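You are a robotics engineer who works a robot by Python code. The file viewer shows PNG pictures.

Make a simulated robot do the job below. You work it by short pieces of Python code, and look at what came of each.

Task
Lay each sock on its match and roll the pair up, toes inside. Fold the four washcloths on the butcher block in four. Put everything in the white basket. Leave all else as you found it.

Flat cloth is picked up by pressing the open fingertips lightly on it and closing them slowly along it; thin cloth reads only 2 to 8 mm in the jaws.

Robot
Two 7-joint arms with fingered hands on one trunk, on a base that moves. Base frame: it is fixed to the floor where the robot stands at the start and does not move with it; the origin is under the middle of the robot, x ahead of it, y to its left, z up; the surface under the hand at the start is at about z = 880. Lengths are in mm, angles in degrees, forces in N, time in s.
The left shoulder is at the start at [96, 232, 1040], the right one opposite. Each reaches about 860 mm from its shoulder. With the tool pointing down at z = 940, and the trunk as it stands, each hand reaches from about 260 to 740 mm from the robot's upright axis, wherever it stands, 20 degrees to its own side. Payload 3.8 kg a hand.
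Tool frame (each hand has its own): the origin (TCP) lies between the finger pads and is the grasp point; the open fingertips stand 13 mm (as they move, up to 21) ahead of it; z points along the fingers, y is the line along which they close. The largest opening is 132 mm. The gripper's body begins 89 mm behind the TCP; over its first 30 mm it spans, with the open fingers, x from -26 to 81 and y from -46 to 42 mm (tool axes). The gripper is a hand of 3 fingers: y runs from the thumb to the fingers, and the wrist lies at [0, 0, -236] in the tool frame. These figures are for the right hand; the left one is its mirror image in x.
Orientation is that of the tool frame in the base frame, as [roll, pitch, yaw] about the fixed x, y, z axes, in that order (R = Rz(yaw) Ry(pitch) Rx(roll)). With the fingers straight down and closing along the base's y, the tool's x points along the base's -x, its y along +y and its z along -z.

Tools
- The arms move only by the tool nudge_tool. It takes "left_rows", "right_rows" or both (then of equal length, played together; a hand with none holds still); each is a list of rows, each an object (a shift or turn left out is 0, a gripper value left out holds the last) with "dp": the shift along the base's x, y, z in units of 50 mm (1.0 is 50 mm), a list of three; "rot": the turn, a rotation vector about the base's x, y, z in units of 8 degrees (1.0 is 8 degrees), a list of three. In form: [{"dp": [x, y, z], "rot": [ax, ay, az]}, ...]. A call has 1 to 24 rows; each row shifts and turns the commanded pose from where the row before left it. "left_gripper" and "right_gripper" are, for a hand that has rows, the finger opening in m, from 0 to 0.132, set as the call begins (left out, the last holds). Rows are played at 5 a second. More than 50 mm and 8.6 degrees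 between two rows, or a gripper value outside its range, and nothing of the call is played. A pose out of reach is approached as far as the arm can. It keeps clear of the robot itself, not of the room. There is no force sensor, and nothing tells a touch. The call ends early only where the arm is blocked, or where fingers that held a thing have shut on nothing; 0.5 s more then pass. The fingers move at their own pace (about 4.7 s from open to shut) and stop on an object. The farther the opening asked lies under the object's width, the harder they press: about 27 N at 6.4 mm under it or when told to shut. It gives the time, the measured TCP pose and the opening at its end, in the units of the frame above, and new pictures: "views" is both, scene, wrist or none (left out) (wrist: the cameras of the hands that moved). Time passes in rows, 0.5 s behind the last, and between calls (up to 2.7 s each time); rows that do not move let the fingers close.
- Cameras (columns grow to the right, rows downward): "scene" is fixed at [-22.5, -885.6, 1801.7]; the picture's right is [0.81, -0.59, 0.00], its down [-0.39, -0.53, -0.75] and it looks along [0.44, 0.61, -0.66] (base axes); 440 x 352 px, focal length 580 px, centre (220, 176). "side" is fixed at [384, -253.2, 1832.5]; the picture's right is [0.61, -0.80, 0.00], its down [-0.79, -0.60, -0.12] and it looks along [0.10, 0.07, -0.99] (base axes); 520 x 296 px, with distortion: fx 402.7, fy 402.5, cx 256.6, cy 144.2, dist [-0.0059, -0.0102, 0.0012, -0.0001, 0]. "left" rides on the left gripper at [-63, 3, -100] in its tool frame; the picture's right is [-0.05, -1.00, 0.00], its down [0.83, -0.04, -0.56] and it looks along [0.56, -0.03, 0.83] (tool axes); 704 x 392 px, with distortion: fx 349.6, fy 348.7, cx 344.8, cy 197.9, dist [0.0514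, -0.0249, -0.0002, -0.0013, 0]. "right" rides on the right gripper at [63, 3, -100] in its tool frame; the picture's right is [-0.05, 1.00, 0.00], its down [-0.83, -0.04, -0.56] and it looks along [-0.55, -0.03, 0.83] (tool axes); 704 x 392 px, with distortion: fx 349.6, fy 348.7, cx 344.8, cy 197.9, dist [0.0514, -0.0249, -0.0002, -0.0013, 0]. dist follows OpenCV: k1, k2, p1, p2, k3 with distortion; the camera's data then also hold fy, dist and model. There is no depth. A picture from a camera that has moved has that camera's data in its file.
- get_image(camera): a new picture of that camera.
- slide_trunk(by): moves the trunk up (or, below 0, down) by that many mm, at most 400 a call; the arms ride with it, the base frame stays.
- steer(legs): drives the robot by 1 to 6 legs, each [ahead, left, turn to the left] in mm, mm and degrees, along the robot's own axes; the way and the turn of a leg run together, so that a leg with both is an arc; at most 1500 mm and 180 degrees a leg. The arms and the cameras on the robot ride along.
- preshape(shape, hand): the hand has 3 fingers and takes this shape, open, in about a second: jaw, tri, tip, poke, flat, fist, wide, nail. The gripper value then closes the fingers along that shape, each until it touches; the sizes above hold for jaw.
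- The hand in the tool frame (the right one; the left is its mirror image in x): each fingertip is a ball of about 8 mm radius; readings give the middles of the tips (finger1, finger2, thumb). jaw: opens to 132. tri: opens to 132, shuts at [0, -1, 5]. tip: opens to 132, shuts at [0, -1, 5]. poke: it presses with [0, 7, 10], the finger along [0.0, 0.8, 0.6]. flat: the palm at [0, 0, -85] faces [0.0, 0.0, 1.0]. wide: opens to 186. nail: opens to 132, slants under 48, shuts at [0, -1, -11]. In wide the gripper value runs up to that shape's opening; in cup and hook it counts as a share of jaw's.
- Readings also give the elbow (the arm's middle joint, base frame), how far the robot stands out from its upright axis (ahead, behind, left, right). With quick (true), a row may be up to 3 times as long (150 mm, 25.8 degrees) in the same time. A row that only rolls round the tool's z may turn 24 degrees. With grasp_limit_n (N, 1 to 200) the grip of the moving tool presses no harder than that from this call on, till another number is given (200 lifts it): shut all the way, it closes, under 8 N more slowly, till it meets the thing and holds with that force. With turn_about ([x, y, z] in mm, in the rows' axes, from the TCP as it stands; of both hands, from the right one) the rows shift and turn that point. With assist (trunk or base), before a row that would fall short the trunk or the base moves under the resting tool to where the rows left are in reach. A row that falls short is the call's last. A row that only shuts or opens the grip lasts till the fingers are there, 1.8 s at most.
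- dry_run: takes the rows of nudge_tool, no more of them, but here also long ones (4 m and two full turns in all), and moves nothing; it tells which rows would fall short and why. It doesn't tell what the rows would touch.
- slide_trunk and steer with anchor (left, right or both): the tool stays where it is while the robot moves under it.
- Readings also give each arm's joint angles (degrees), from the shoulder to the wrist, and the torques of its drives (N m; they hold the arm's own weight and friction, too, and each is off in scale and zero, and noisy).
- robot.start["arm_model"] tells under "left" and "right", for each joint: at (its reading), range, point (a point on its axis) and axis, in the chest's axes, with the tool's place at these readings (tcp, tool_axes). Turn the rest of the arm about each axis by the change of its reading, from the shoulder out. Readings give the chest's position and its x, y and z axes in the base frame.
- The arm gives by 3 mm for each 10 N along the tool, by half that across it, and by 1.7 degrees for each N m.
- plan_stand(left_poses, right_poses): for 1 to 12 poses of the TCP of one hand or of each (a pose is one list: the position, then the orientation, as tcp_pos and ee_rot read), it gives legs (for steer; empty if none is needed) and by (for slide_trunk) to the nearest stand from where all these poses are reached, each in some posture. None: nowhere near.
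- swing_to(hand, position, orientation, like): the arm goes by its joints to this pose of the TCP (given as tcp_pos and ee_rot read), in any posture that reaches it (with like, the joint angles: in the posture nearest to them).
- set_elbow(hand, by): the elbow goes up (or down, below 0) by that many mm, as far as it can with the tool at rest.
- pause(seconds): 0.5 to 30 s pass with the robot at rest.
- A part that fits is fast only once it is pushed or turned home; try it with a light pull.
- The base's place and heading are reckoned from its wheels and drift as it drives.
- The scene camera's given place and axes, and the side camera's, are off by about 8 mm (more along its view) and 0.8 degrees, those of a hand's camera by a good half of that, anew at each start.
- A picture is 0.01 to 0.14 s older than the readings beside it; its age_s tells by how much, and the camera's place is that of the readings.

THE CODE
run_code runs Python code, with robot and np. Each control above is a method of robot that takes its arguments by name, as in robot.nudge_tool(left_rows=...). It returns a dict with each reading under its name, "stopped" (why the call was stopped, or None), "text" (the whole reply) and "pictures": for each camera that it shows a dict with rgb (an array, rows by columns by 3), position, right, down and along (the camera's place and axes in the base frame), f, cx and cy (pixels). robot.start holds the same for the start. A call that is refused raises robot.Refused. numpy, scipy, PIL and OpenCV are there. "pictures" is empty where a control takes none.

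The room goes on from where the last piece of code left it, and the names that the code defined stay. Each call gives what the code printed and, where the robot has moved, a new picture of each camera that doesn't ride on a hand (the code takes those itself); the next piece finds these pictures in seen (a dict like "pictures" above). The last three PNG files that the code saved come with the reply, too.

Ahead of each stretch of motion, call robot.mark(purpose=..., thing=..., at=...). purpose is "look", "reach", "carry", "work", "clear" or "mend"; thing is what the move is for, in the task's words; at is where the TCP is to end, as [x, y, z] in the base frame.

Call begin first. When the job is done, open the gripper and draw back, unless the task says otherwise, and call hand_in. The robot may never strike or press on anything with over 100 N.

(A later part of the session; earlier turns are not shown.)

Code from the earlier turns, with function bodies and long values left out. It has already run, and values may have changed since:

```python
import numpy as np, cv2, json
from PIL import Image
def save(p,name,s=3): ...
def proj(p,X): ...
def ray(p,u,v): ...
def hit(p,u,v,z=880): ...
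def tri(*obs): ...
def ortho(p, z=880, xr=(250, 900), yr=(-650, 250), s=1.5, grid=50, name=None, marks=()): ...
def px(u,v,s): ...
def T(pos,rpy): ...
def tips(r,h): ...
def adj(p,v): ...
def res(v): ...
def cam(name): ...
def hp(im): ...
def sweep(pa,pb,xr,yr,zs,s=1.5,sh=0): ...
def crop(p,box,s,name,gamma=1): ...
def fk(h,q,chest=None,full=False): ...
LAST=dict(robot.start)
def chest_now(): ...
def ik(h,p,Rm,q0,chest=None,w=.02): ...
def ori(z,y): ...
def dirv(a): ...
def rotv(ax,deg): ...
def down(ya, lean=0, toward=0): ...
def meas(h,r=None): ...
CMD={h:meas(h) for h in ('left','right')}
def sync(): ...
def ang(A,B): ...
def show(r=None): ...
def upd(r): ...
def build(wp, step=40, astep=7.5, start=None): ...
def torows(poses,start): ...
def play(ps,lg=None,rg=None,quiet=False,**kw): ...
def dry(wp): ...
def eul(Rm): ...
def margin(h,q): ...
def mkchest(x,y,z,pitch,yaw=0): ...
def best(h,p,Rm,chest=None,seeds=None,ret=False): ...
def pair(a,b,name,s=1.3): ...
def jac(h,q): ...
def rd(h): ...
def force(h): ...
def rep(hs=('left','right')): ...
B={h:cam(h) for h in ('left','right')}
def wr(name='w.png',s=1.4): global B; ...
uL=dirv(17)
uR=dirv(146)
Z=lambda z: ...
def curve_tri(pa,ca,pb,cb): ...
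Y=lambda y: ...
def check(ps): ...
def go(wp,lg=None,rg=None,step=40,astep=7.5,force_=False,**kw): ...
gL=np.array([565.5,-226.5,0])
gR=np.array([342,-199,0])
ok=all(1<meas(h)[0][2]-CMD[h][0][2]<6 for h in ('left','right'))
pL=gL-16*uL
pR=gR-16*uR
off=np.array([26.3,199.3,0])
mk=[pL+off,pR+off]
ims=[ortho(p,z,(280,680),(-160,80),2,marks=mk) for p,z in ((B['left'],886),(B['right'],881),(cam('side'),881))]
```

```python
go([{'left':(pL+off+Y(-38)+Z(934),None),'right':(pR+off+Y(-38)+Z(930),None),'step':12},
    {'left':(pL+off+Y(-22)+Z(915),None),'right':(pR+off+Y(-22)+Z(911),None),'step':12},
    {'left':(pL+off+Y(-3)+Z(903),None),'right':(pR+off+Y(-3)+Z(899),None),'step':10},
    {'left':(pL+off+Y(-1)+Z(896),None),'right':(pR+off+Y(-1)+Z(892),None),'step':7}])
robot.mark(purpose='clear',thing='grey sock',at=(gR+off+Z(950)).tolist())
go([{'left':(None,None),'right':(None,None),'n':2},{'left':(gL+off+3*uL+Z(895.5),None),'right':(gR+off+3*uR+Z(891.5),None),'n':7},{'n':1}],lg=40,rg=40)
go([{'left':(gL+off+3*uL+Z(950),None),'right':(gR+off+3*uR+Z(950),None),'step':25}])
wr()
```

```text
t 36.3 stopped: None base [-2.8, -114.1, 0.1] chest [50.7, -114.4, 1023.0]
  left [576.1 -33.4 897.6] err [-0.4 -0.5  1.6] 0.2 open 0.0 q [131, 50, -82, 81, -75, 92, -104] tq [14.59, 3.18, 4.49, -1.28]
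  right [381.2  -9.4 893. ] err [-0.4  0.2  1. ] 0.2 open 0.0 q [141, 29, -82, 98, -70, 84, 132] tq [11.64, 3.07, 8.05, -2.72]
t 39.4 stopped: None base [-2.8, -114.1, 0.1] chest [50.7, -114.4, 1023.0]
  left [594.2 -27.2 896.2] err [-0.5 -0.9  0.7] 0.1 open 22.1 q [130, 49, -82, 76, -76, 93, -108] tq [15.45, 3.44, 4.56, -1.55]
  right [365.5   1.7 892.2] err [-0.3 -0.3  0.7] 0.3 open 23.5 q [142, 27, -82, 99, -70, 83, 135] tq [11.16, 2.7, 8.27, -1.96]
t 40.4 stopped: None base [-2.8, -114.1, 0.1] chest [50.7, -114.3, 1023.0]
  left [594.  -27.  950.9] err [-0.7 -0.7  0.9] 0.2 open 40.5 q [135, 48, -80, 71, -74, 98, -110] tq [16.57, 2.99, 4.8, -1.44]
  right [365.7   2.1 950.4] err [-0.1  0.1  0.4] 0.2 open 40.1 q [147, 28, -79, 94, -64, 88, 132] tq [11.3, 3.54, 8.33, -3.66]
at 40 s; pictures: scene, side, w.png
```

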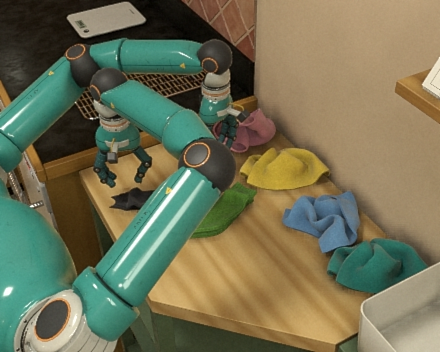

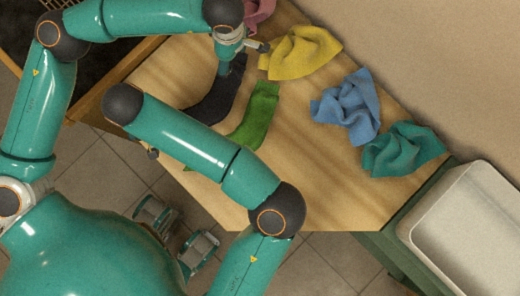

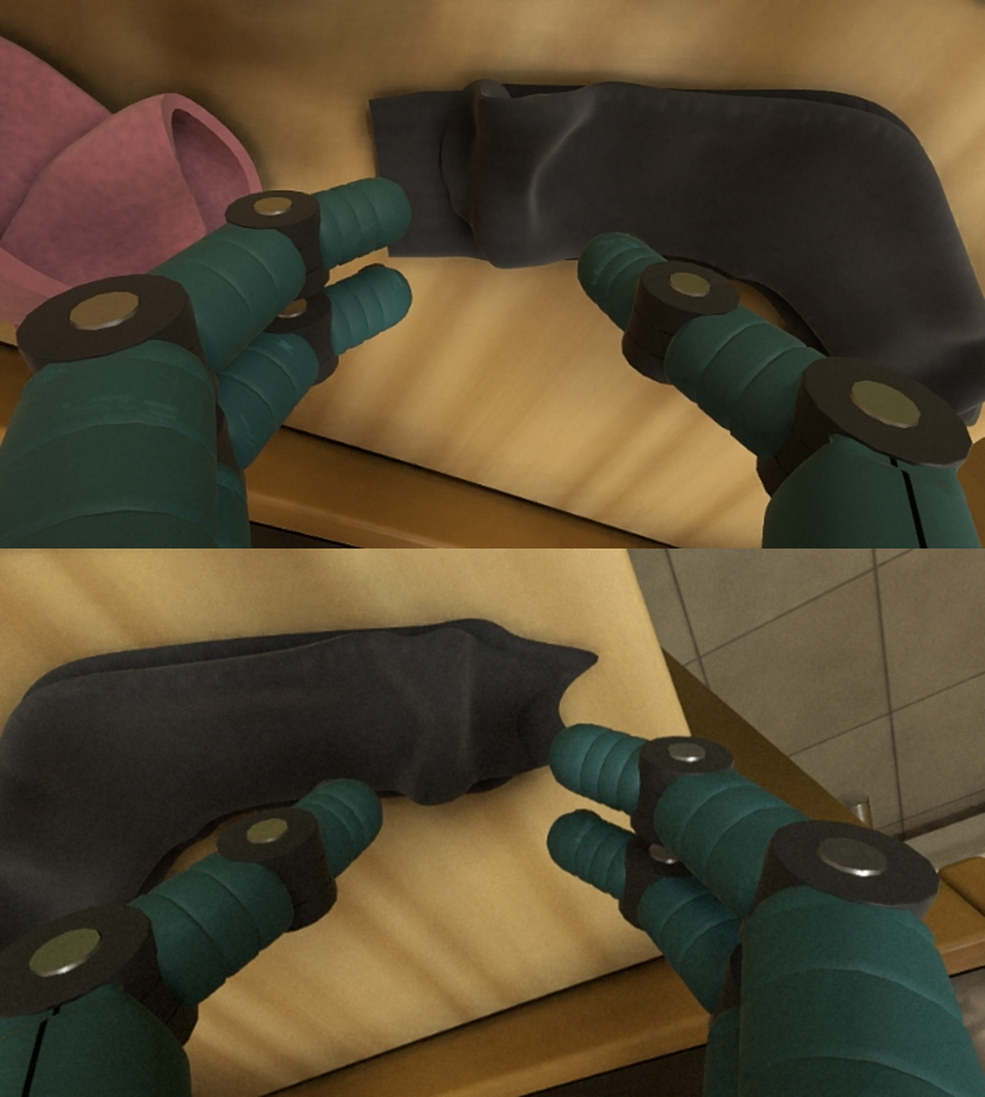

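```python
def gam(p,g=.55):
    q=dict(p);q['rgb']=((np.asarray(p['rgb'])/255.)**g*255).astype(np.uint8);return q
ims=[ortho(gam(p),z,(300,680),(-140,80),2.4,grid=20) for p,z in ((B['left'],886),(B['right'],881))]
Image.fromarray(np.hstack(ims)).save('o.png')
for lean in (0,10,20,30):
    print(lean,check(build([{'right':((362,5,895),down(146,lean,-34))}])))
for p,ya,l in [((420,-35,900),146,-35),((500,-65,905),190,-35),((600,-35,905),197,-35),((600,-35,905),197,-25)]:
    best('right',p,down(ya,l,ya-180))
```

```text
0 True
10 True
20 True
30 True
right [420. -35. 900.] q [129.  40. -82.  84. -44.  79. 102.] minmargin 36.0 err 0.0 elbow [ 412. -385. 1097.]
right [500. -65. 905.] q [ 143.    6. -140.   25.   -5.  115.   26.] minmargin 0.0 err 2.0 elbow [ 377. -202. 1105.]
right [600. -35. 905.] q [136.   6. -89.  11. -62. 112.  21.] minmargin 3.0 err 67.9 elbow [ 378. -194. 1080.]
right [600. -35. 905.] q [137.   5. -95.  11. -58. 108.  20.] minmargin 7.0 err 45.1 elbow [ 375. -190. 1084.]
at 40 s; pictures: scene, side, o.png
```

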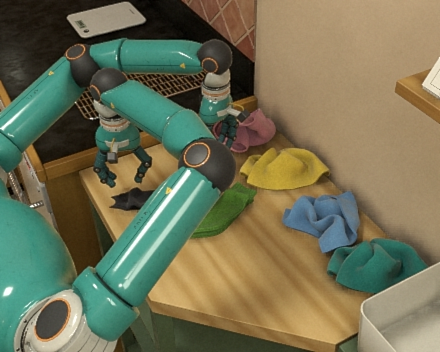

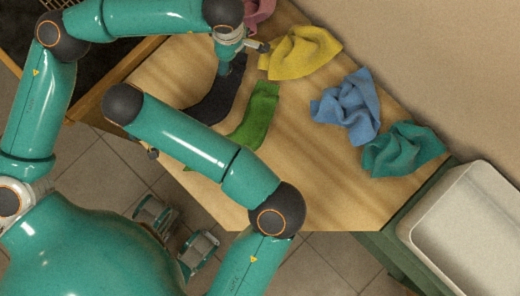

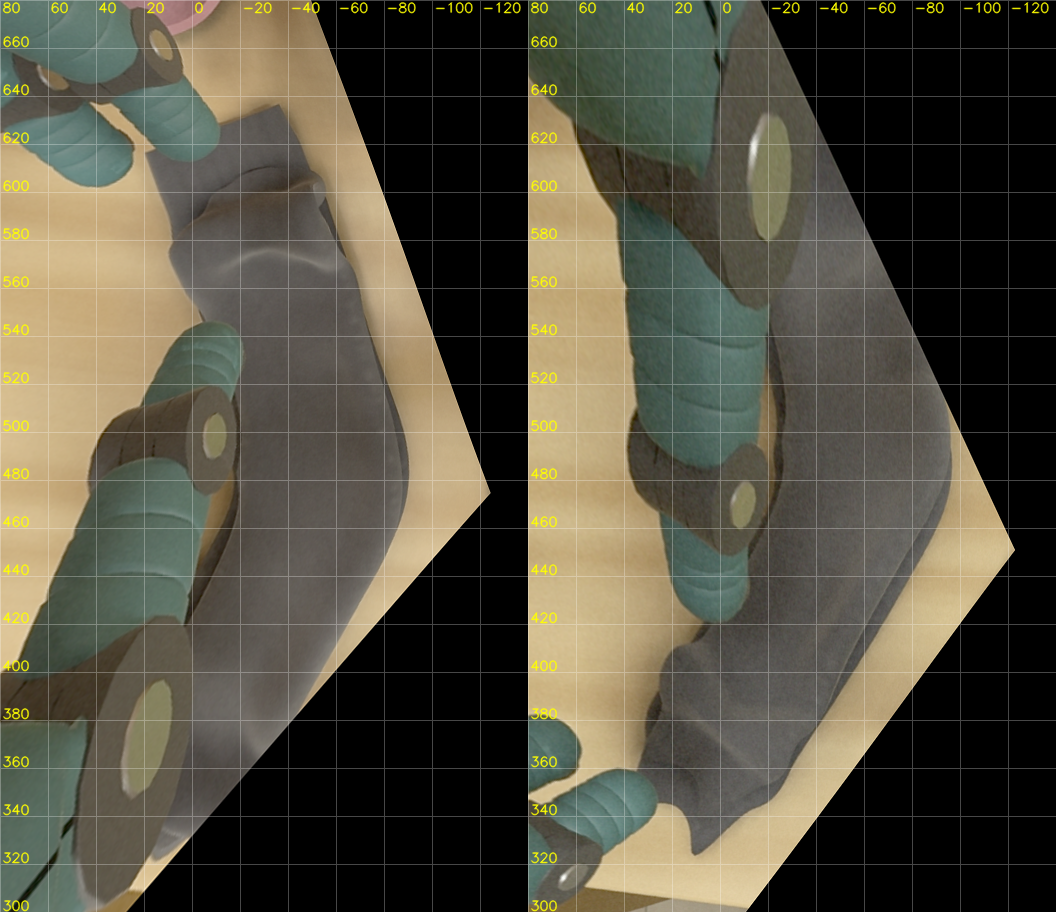

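```python
T0=np.array([335,23,0.]);dA=-31;d=dirv(dA)
def S_(s,z,lat=0): return T0+d*s+dirv(dA+90)*lat+Z(z)
RL=ori([-0.2,-0.92,-0.33],[1,0,0])
robot.mark(purpose='reach',thing='toes of the grey pair',at=S_(21,890).tolist())
go([{'left':((540,90,985),down(5,35,-100)),'right':(S_(21,925),down(dA+180))},
    {'left':((490,140,965),RL),'right':(S_(21,902),None)}],rg=31,lg=70,grasp_limit_n=200)
go([{'right':(S_(21,888.5),None),'step':7}])
print(LAST['right_fingertips'])
def wr(name='w.png',s=1.4,g=1):
    global B
    B={h:cam(h) for h in ('left','right')};pair(gam(B['left'],g),gam(B['right'],g),name,s)
wr(g=.6)
```

```text
t 43.2 stopped: None base [-2.8, -114.1, 0.1] chest [51.3, -114.5, 1021.7]
  left [490.5 139.3 966.2] err [ 0.5 -0.7  1.2] 0.2 open 68.3 q [80, 90, -44, 84, -17, 87, -172] tq [10.65, 9.8, 5.43, -0.65]
  right [352.2  11.9 902.3] err [-0.8 -0.3  0.3] 0.3 open 30.6 q [144, 25, -81, 98, -68, 84, 134] tq [11.46, 3.96, 8.49, -3.38]
t 44.1 stopped: None base [-2.8, -114.1, 0.1] chest [50.9, -114.6, 1021.9]
  left [490.3 139.2 966. ] err [ 0.3 -0.8  1. ] 0.1 open 68.3 q [80, 89, -44, 84, -17, 87, -172] tq [10.47, 9.29, 5.73, -0.15]
  right [352.2  11.9 891.7] err [-0.8 -0.3  3.2] 0.6 open 31.6 q [144, 25, -82, 99, -69, 83, 134] tq [9.89, 2.41, 5.79, -1.81]
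[[12.0, 22.7, 4.6], [-12.1, 22.7, 6.1], [-0.3, -23.8, 2.0]]
at 44 s; pictures: scene, side, w.png
```

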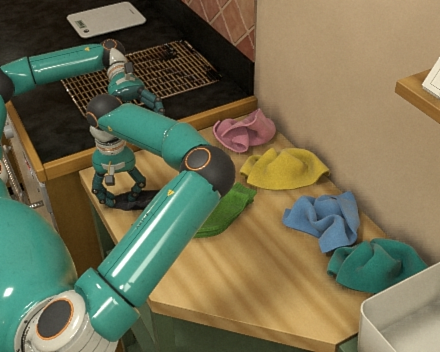

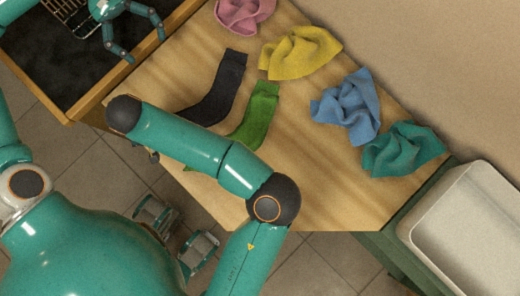

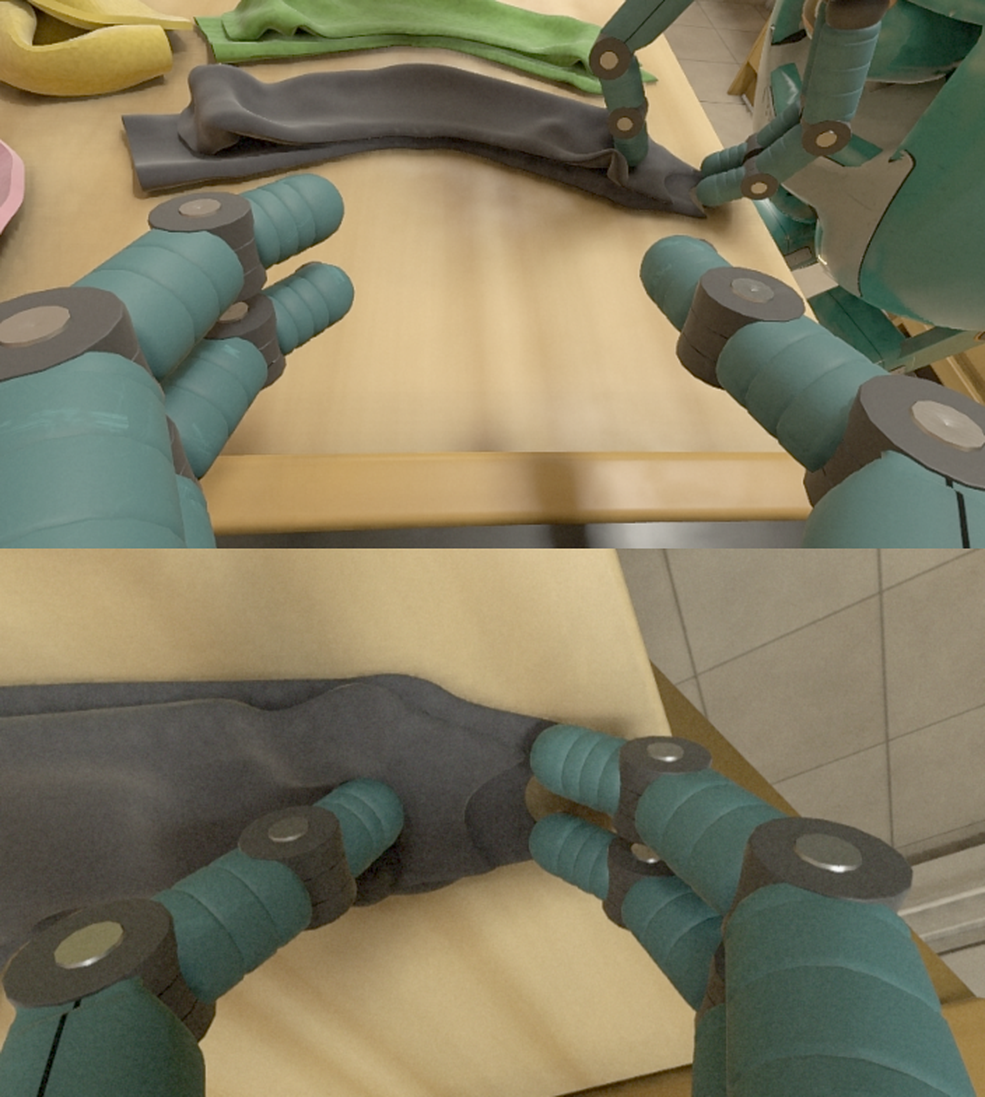

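```python
robot.mark(purpose='work',thing='grey pair: roll from the toes',at=S_(92,905).tolist())
go([{'right':(S_(30,888.5),None),'n':5},{'n':2}],rg=0,grasp_limit_n=15)
print(LAST['right_fingertips'])
def views(name='w.png',lbox=(300,0,660,200),rbox=(110,40,470,260),g=.6,s=2.6):
    global B
    B={h:cam(h) for h in ('left','right')}
    ims=[gam(B[h],g)['rgb'][b[1]:b[3],b[0]:b[2]] for h,b in (('left',lbox),('right',rbox))]
    w=max(i.shape[1] for i in ims);im=np.vstack([np.pad(i,((0,0),(0,w-i.shape[1]),(0,0))) for i in ims])
    Image.fromarray(im).resize((int(im.shape[1]*s),int(im.shape[0]*s)),Image.BICUBIC).save(name)
views()
```

```text
t 46.0 stopped: None base [-2.8, -114.0, 0.1] chest [50.9, -114.4, 1021.8]
  left [490.2 139.5 966. ] err [ 0.2 -0.5  1. ] 0.1 open 68.3 q [80, 89, -44, 84, -17, 87, -172] tq [10.64, 9.87, 5.64, -0.21]
  right [359.7   8.5 892. ] err [-1.   1.   3.5] 0.5 open 0.0 q [143, 26, -82, 98, -69, 83, 133] tq [9.04, 2.53, 5.6, -1.56]
[[12.6, 3.1, 5.8], [-12.2, 2.9, 5.6], [-0.4, -11.5, 2.9]]
at 46 s; pictures: scene, side, w.png
```

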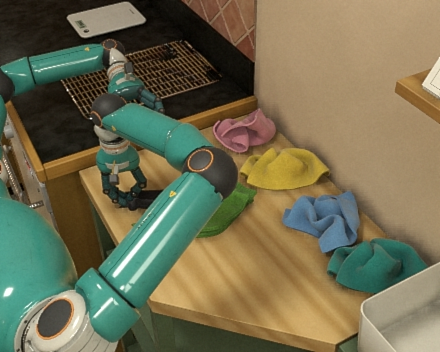

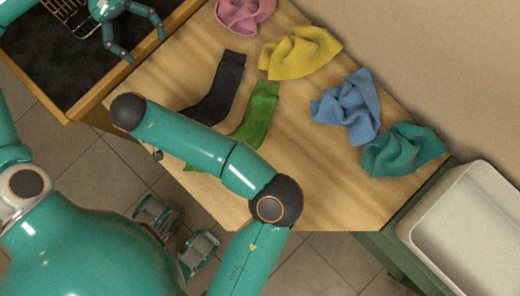

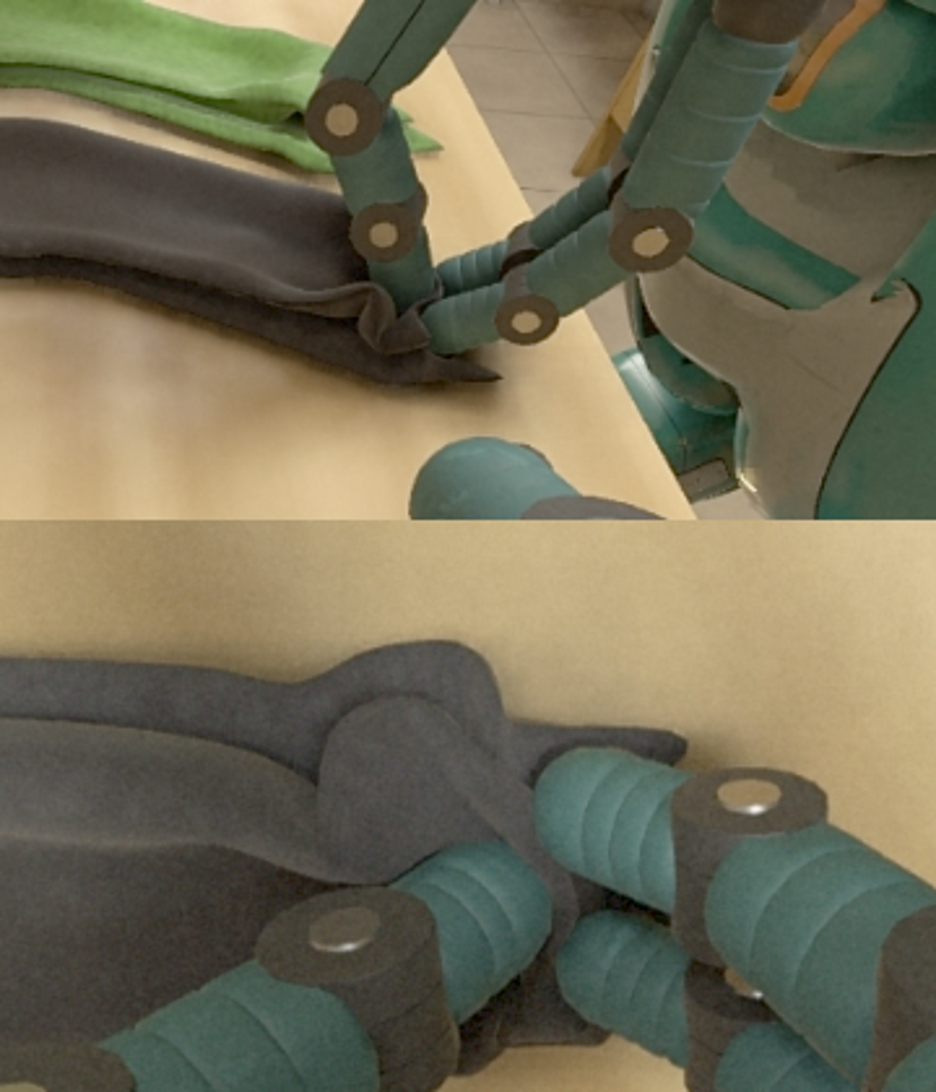

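```python
def lean(a,da=None):
    # a>0: wrist leans forward along the sock (rolling sense)
    da=dA if da is None else da
    return down(da+180,-a,da)
go([{'right':(S_(33,915),lean(4)),'step':12}])
print(LAST['right_fingertips']);views()
```

```text
t 47.0 stopped: None base [-2.8, -114.0, 0.1] chest [51.3, -114.4, 1021.8]
  left [490.6 139.4 965.9] err [ 0.6 -0.6  0.9] 0.1 open 68.3 q [80, 89, -44, 84, -17, 87, -172] tq [10.41, 9.77, 5.62, -0.28]
  right [362.8   6.1 914.9] err [-0.5  0.1 -0.1] 0.4 open 0.0 q [143, 28, -79, 96, -65, 84, 130] tq [11.68, 3.63, 8.72, -2.56]
[[12.4, 1.7, 5.4], [-11.8, 1.4, 3.7], [0.5, -9.7, 2.8]]
at 47 s; pictures: scene, side, w.png
```

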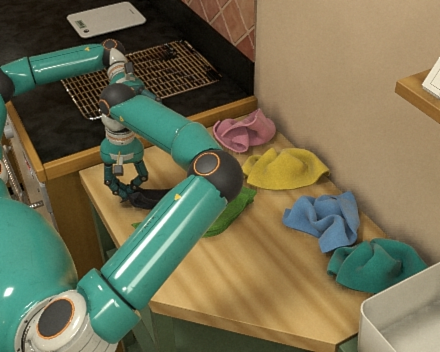

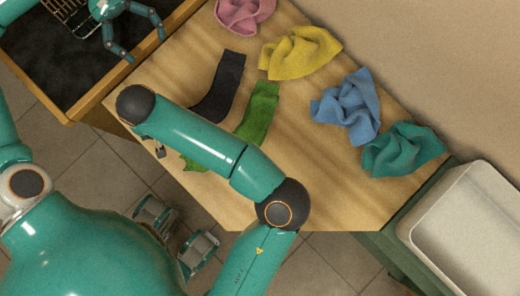

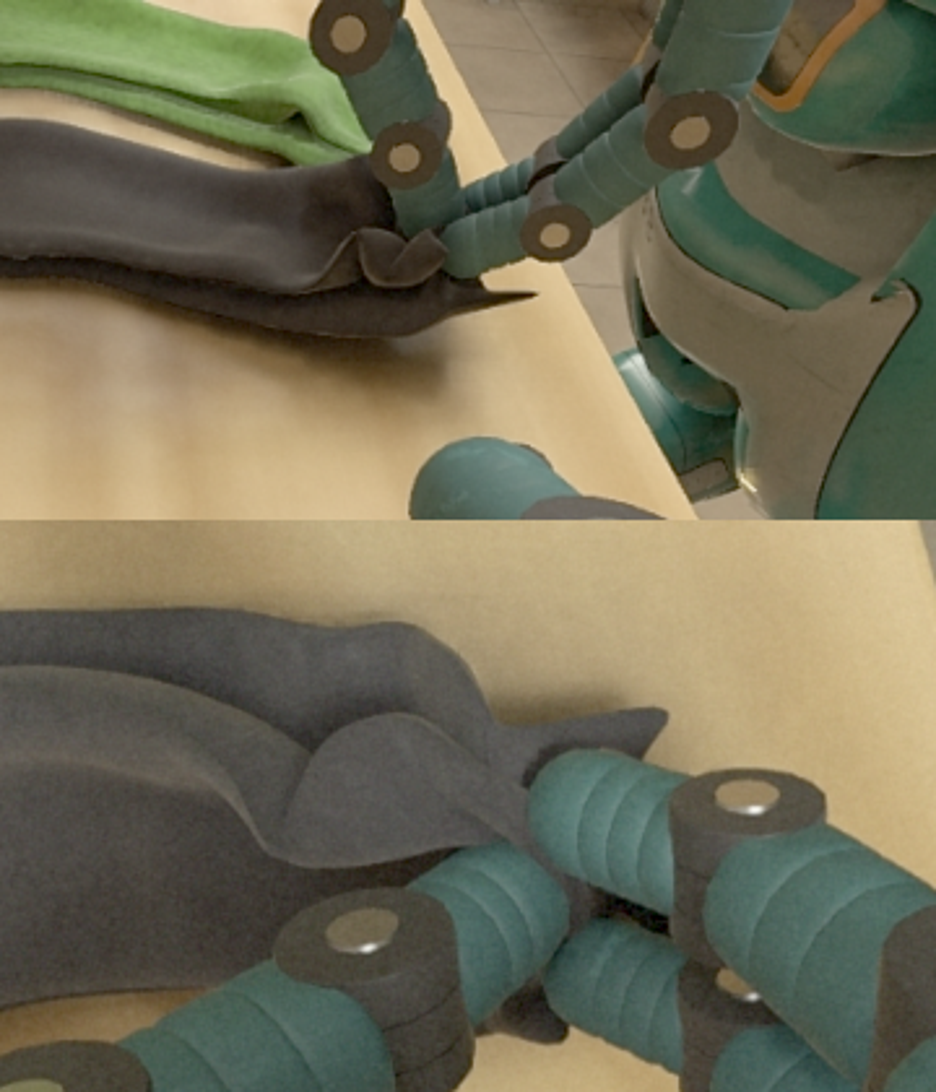

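```python
go([{'right':(S_(44,934),lean(19)),'step':12},{'right':(S_(68,936),lean(35)),'step':12},{'right':(S_(88,922),lean(46)),'step':12}])
print(LAST['right_fingertips']);views(lbox=(240,0,600,200))
```

```text
t 49.1 stopped: None base [-2.8, -114.1, 0.1] chest [51.2, -114.3, 1021.8]
  left [490.  139.8 965.9] err [ 0.  -0.2  0.9] 0.1 open 68.3 q [80, 90, -44, 84, -17, 87, -172] tq [10.43, 9.34, 5.48, -0.22]
  right [409.8 -22.  922.4] err [-0.6  0.3  0.4] 0.3 open 0.0 q [120, 36, -68, 78, -44, 89, 103] tq [14.3, 2.55, 8.77, 0.37]
[[12.1, 3.8, 5.7], [-11.8, 1.4, 3.7], [0.5, -9.7, 2.8]]
at 49 s; pictures: scene, side, w.png
```

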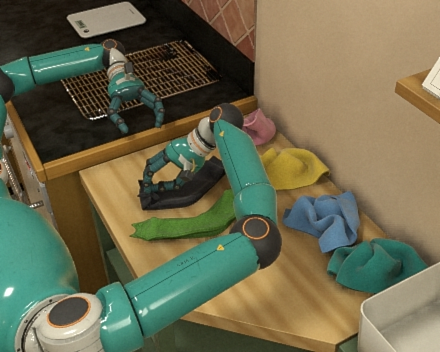

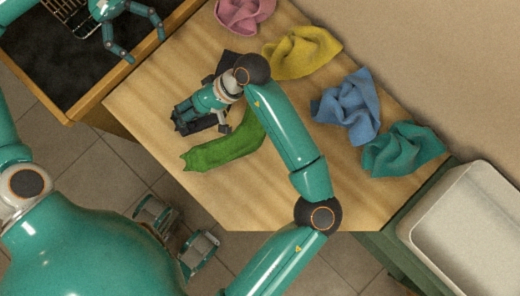

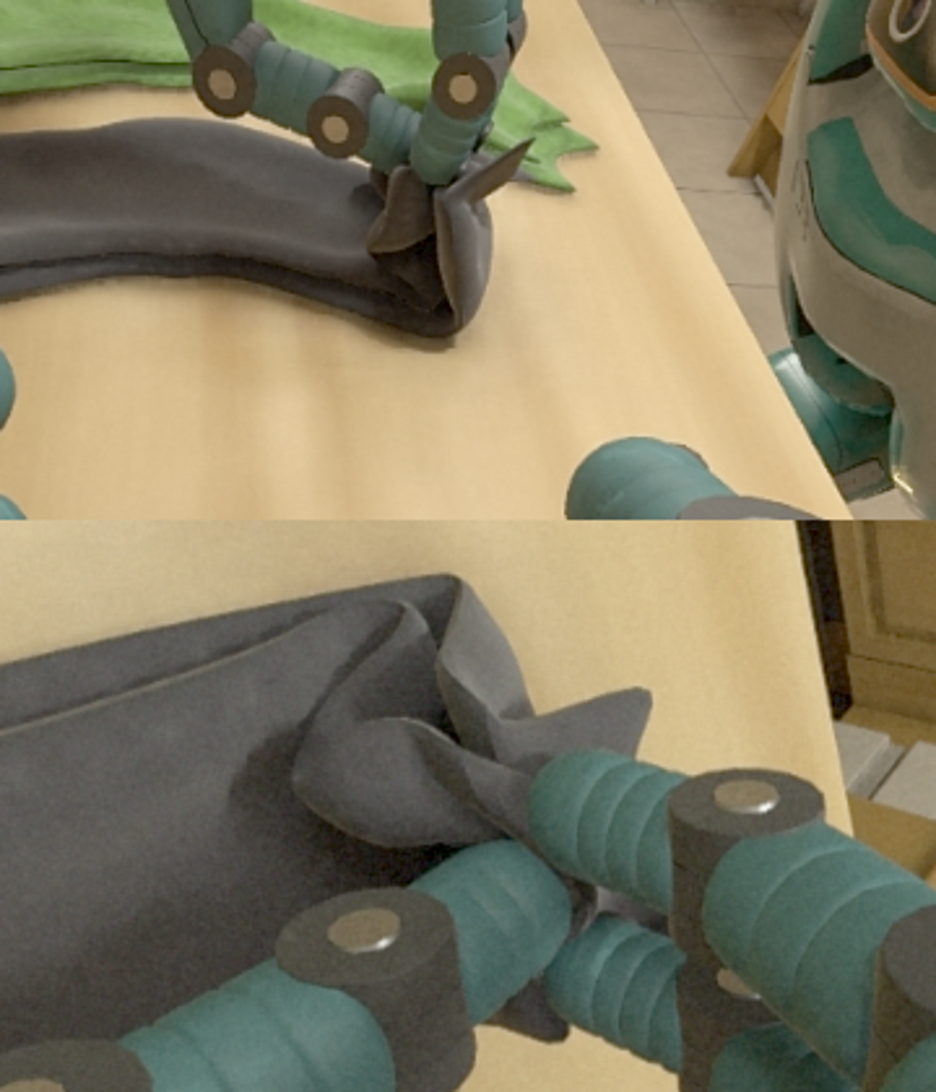

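```python
go([{'right':(S_(102,914),lean(50)),'step':9},{'right':(S_(112,902),lean(50)),'step':9}])
views(lbox=(240,0,600,200))
```

```text
t 50.2 stopped: None base [-2.8, -114.0, 0.1] chest [51.4, -114.4, 1021.8]
  left [490.1 139.7 965.7] err [ 0.1 -0.3  0.7] 0.1 open 68.3 q [80, 90, -44, 84, -17, 87, -172] tq [10.55, 9.89, 5.79, -0.17]
  right [430.7 -34.2 901.9] err [-0.3  0.5 -0.1] 0.3 open 0.0 q [116, 35, -67, 72, -43, 91, 97] tq [14.4, 2.87, 8.55, 0.71]
at 50 s; pictures: scene, side, w.png
```

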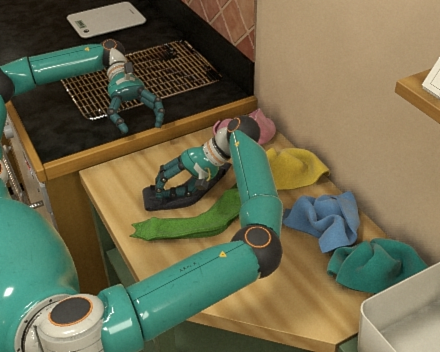

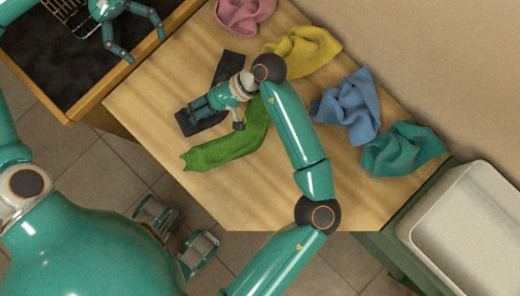

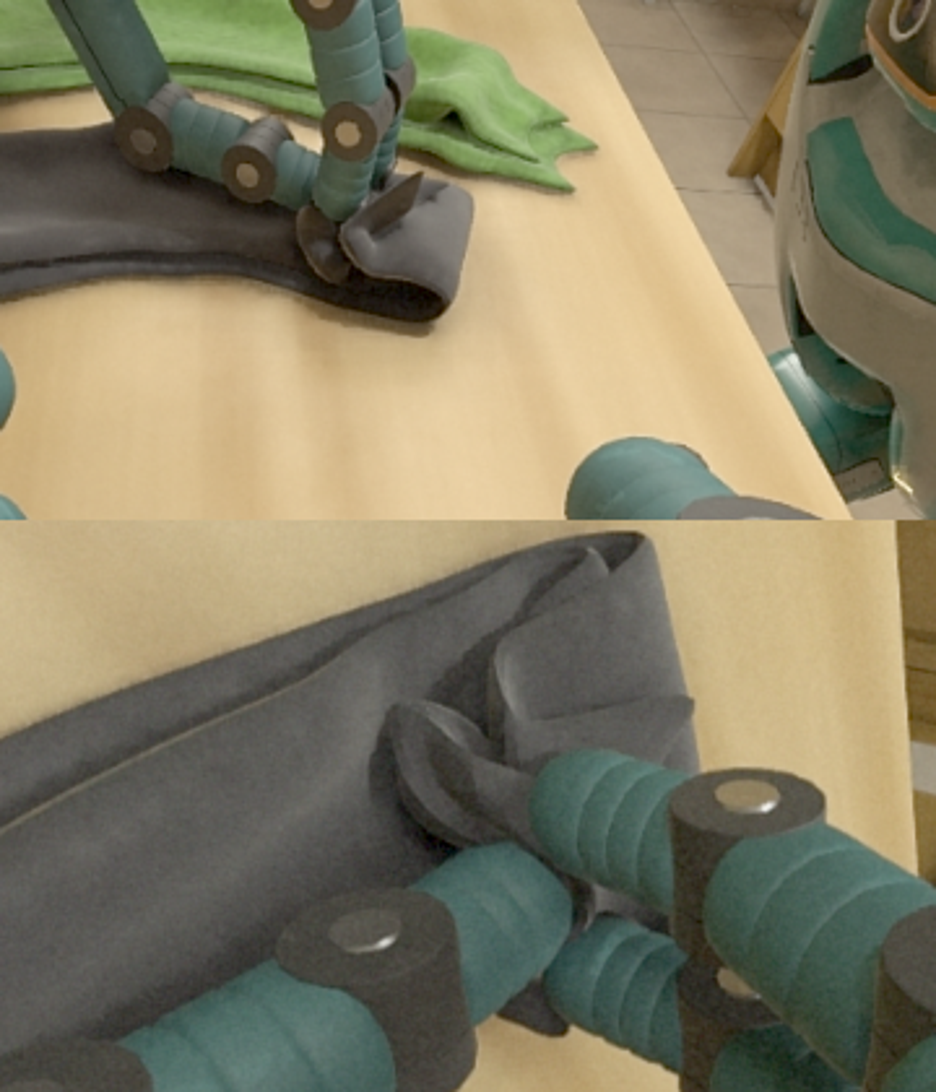

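```python
go([{'right':(S_(116,903),lean(42)),'n':3},{'right':(S_(134,900),lean(10)),'n':6}],rg=28,grasp_limit_n=200)
print(LAST['right_fingertips']);views('w0.png',lbox=(240,0,600,200),s=2)
go([{'right':(S_(134,925),lean(5)),'step':14},{'right':(S_(100,935),lean(-8)),'step':18}],rg=45)
views(lbox=(240,0,600,200))
```

```text
t 52.6 stopped: None base [-2.8, -114.0, 0.1] chest [51.3, -114.4, 1021.8]
  left [490.1 139.7 965.8] err [ 0.1 -0.3  0.8] 0.1 open 68.3 q [80, 90, -44, 84, -17, 87, -172] tq [10.24, 10.07, 5.5, -0.14]
  right [449.6 -45.6 899.7] err [-0.3  0.4 -0.3] 0.3 open 29.2 q [133, 36, -78, 88, -66, 88, 112] tq [13.38, 2.91, 8.5, -1.65]
[[12.4, 21.8, 4.6], [-11.5, 21.7, 4.8], [0.0, -25.4, 4.3]]
t 54.0 stopped: None base [-2.8, -114.0, 0.1] chest [51.4, -114.4, 1023.0]
  left [490.4 139.6 965.6] err [ 0.4 -0.4  0.6] 0.1 open 68.3 q [80, 89, -44, 84, -17, 87, -172] tq [10.42, 10.26, 5.75, -0.08]
  right [420.3 -27.9 934.8] err [-0.4  0.6 -0.2] 0.2 open 44.9 q [145, 30, -81, 94, -72, 91, 126] tq [12.01, 3.68, 8.26, -3.52]
at 54 s; pictures: scene, side, w0.png, w.png
```

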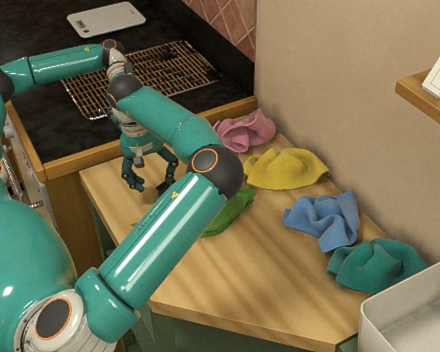

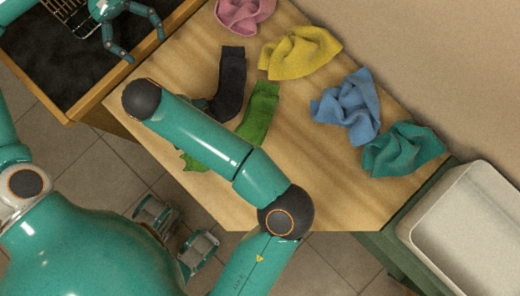

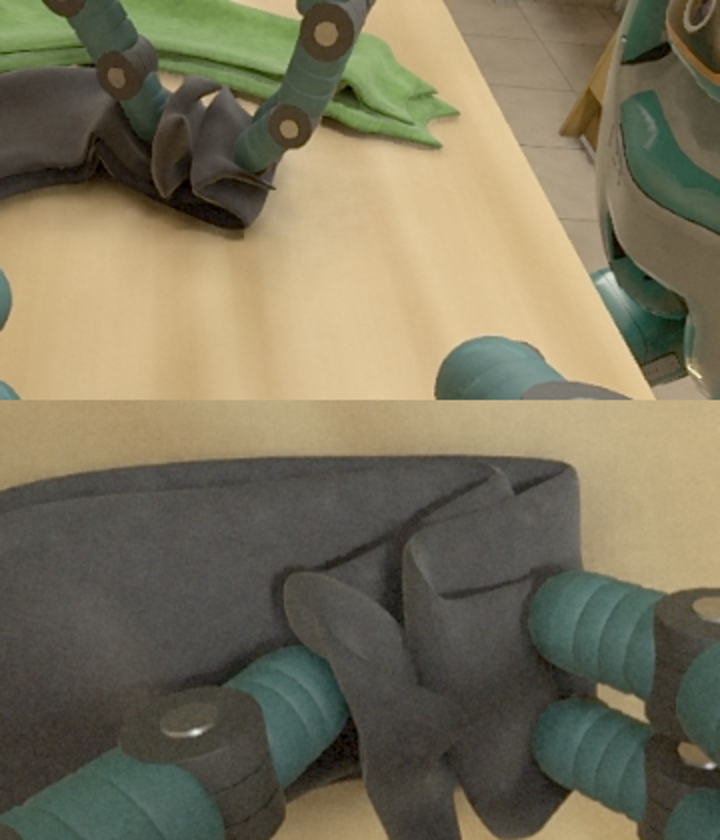

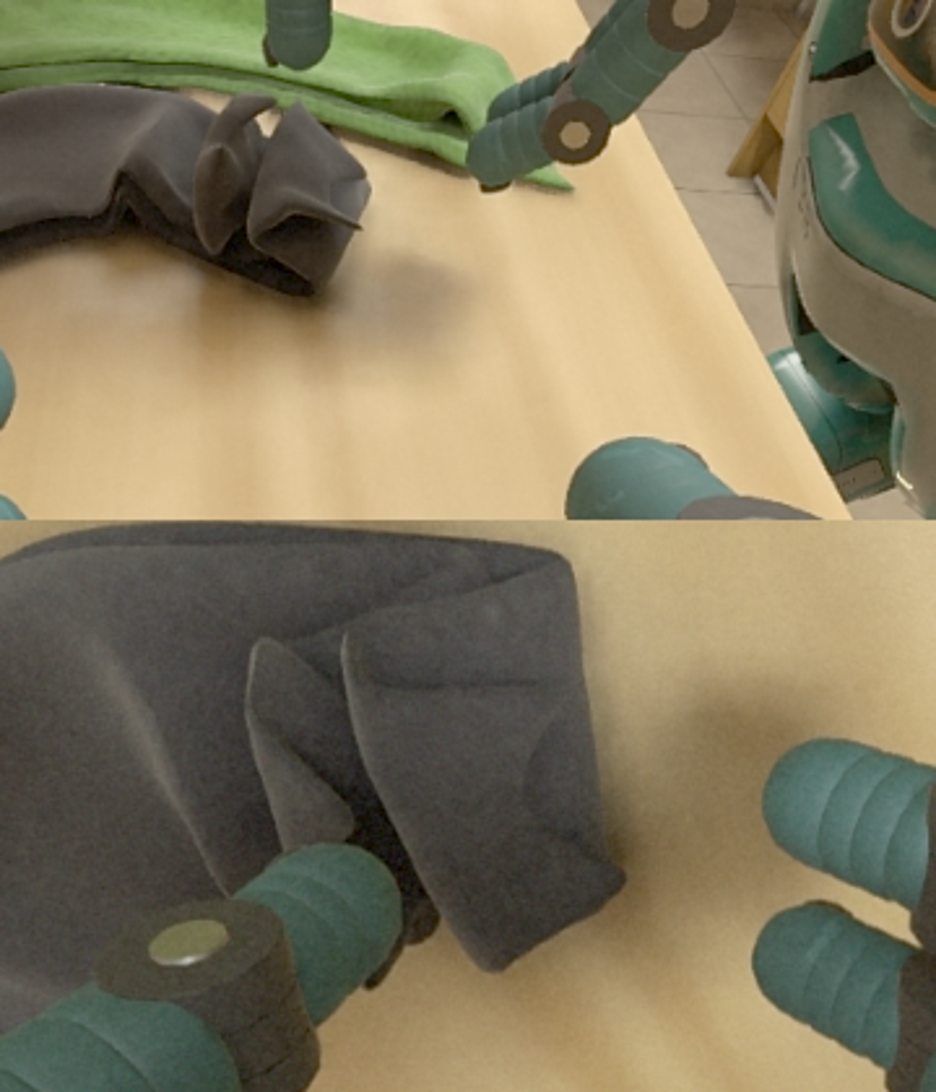

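```python
def vp(h,u,v,lbox=(240,0,600,200),rbox=(110,40,470,260),s=2.6):
    b=lbox if h=='left' else rbox
    if h=='right': v=v-(lbox[3]-lbox[1])*s
    a=px(u,v,s);return (B[h],a[0]+b[0],a[1]+b[1])
def sl(X): X=np.asarray(X);return np.round([(X-T0)@d,(X-T0)@dirv(dA+90),X[2]],0)
for a,b in [((360,228),(625,880)),((250,245),(497,970)),((300,103),(345,633)),((272,98),(260,640)),((368,182),(565,556))]:
    X,e=tri(vp('left',*a),vp('right',*b));print(X.round(),sl(X),np.round(e,1))
ims=[ortho(gam(p),z,(340,680),(-160,60),2.4,grid=20) for p,z in ((B['left'],882),(B['right'],884),(cam('side'),884))]
Image.fromarray(np.hstack(ims)).save('o.png')
```

```text
[432. -13. 895.] [101.  19. 895.] [2. 2.]
[466.  -7. 894.] [128.  41. 894.] [2.1 2.1]
[441. -71. 902.] [139. -26. 902.] [3.3 3.3]
[451. -76. 902.] [150. -26. 902.] [5.3 5.3]
[414. -61. 878.] [111. -31. 878.] [2. 2.]
at 54 s; pictures: o.png
```

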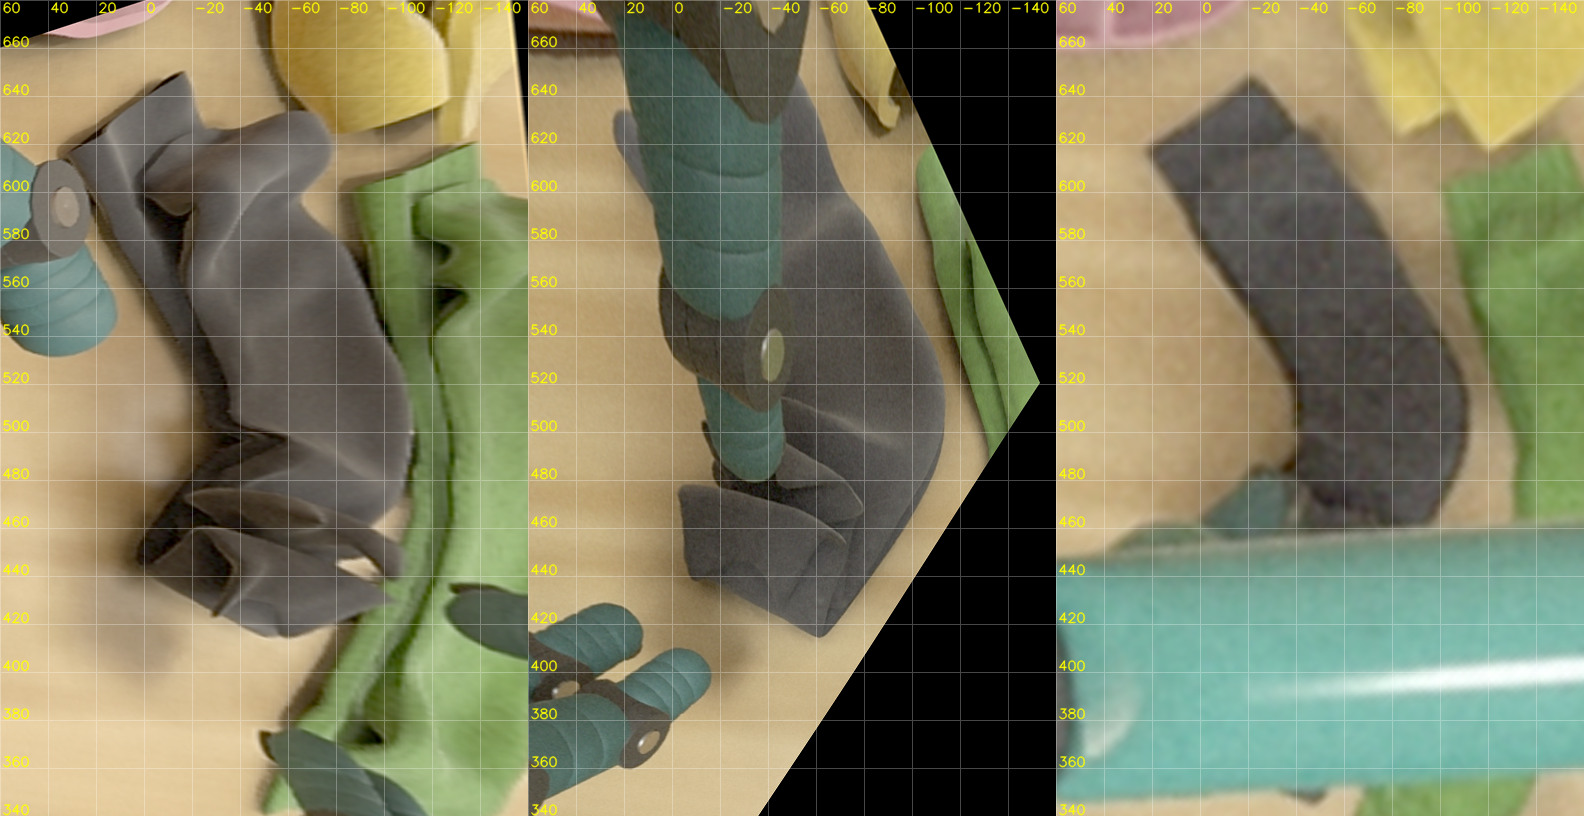

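```python
def FH(F,H,lat=0):
    # F,H: (s,z) of finger-ball and thumb-ball centres -> TCP pose, opening
    F=np.array(F,float);H=np.array(H,float);v=F-H;a=np.degrees(np.arctan2(v[1],-v[0]))
    Rm=lean(a);m=(F+H)/2
    return (S_(m[0],m[1],lat)-4.5*Rm[:,2]+1.0*Rm[:,1],Rm),np.linalg.norm(v)-16
dA=-28;d=dirv(dA);T0=np.array([430,-30,0.])   # s=0 at the bundle's back edge
p1,op=FH((-14,883),(27,895));print(op)
robot.mark(purpose='work',thing='grey pair: second turn',at=S_(75,903).tolist())
go([{'right':(p1[0]+Z(22)-5*d,p1[1]),'n':4},{'right':p1,'step':11}],rg=op)
views('w0.png',lbox=(200,0,560,200),s=2)
p2,_=FH((9,885),(26,896))
go([{'right':p2,'n':5},{'n':2}],rg=0,grasp_limit_n=15)
print(LAST['right_fingertips']);views(lbox=(200,0,560,200))
```

```text
26.720018726587654
t 55.8 stopped: None base [-2.8, -114.0, 0.1] chest [50.9, -114.3, 1023.1]
  left [490.1 139.6 966. ] err [ 0.1 -0.4  1. ] 0.1 open 68.3 q [80, 89, -44, 84, -17, 87, -172] tq [10.35, 9.56, 5.7, -0.27]
  right [432.5 -31.2 894.3] err [-1.3  0.8  1.3] 0.3 open 26.2 q [144, 28, -86, 98, -80, 89, 127] tq [9.99, 3.88, 5.9, -2.37]
t 57.8 stopped: None base [-2.8, -114.0, 0.1] chest [51.2, -114.3, 1023.1]
  left [490.4 139.5 965.8] err [ 0.4 -0.5  0.8] 0.1 open 68.3 q [80, 89, -44, 84, -17, 87, -172] tq [10.31, 9.94, 5.67, -0.1]
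  right [442.2 -35.3 894.3] err [-0.4  1.4  0.6] 0.1 open 0.0 q [150, 21, -92, 101, -88, 94, 136] tq [10.65, 4.54, 7.45, -3.47]
[[12.0, 5.9, 5.7], [-12.4, 4.4, 5.6], [0.1, -11.3, 5.8]]
at 58 s; pictures: scene, side, w0.png, w.png
```

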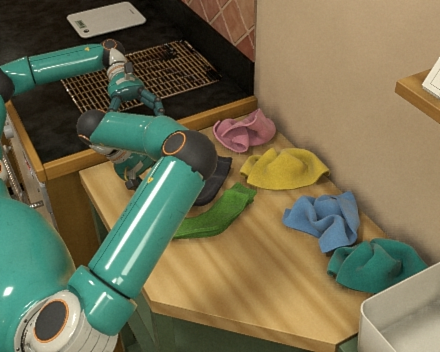

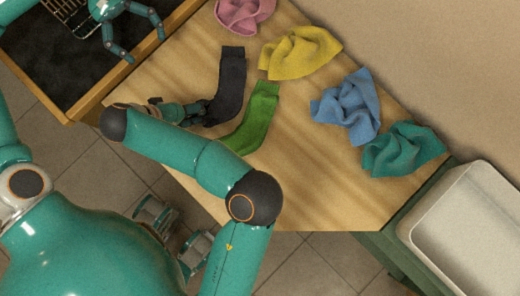

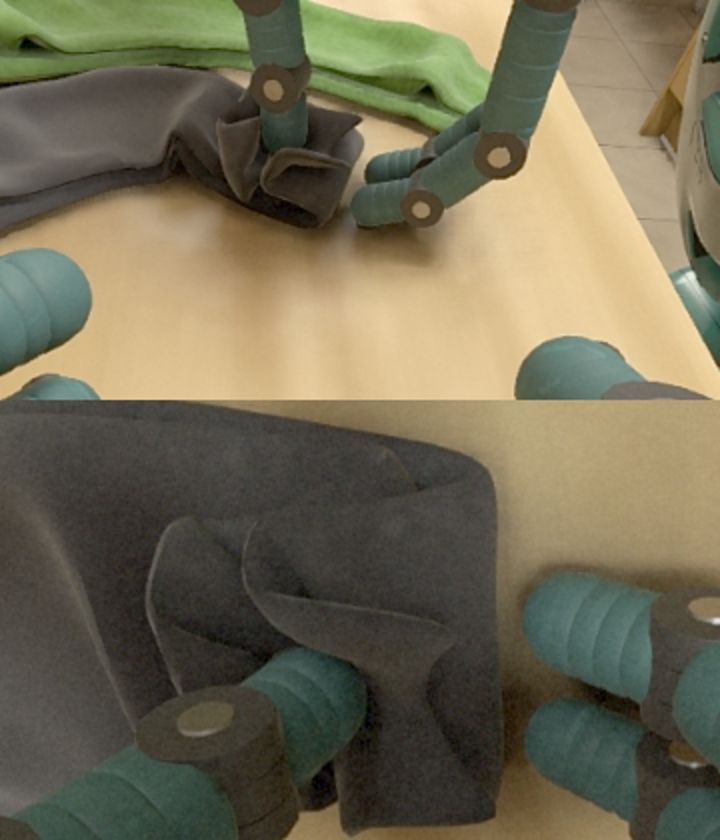

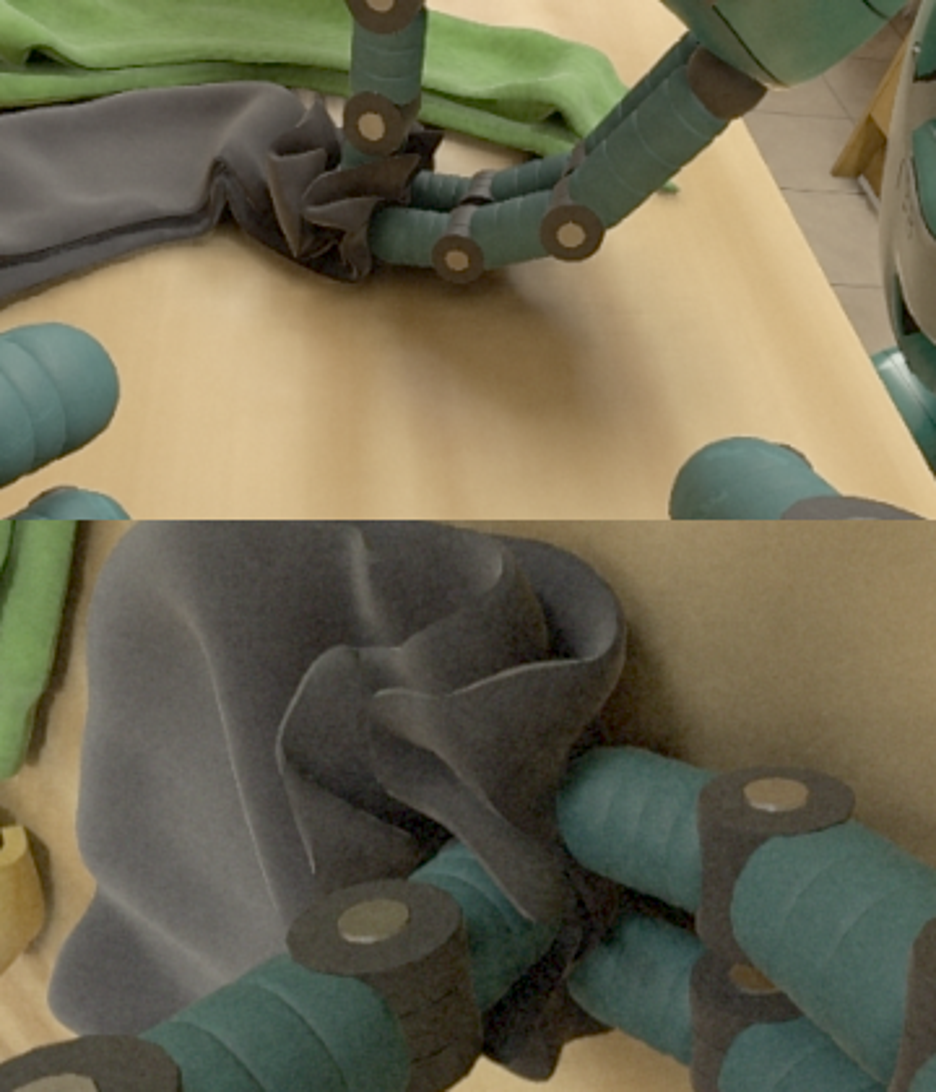

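```python
go([{'right':(S_(20,916),lean(-12)),'n':3},{'right':(S_(38,928),lean(12)),'n':3},{'right':(S_(56,922),lean(32)),'n':3}],astep=8.2)
views('w0.png',lbox=(200,0,560,200),s=2)
go([{'right':(S_(72,907),lean(48)),'n':3}])
print(LAST['right_fingertips']);views(lbox=(200,0,560,200))
```

```text
t 61.3 stopped: None base [-2.8, -114.0, 0.1] chest [51.0, -114.3, 1023.1]
  left [490.2 139.6 966. ] err [ 0.2 -0.4  1. ] 0.1 open 68.3 q [80, 89, -44, 84, -17, 87, -172] tq [10.27, 9.37, 5.66, -0.37]
  right [479.3 -55.5 922.1] err [-0.1  0.8  0.1] 0.3 open 0.0 q [126, 34, -72, 66, -52, 97, 93] tq [14.8, 2.9, 8.36, -0.88]
t 63.3 stopped: None base [-2.8, -114.0, 0.1] chest [51.2, -114.3, 1023.1]
  left [490.4 139.6 965.9] err [ 0.4 -0.4  0.9] 0.1 open 68.3 q [80, 89, -44, 84, -17, 87, -172] tq [10.58, 9.78, 5.7, -0.26]
  right [493.  -63.2 907.2] err [-0.6  0.6  0.2] 0.1 open 0.0 q [120, 30, -70, 50, -45, 105, 83] tq [14.89, 3.56, 7.36, 0.8]
[[12.2, 7.1, 5.9], [-11.3, 6.1, 7.1], [0.0, -7.6, 3.6]]
at 64 s; pictures: scene, side, w0.png, w.png
```

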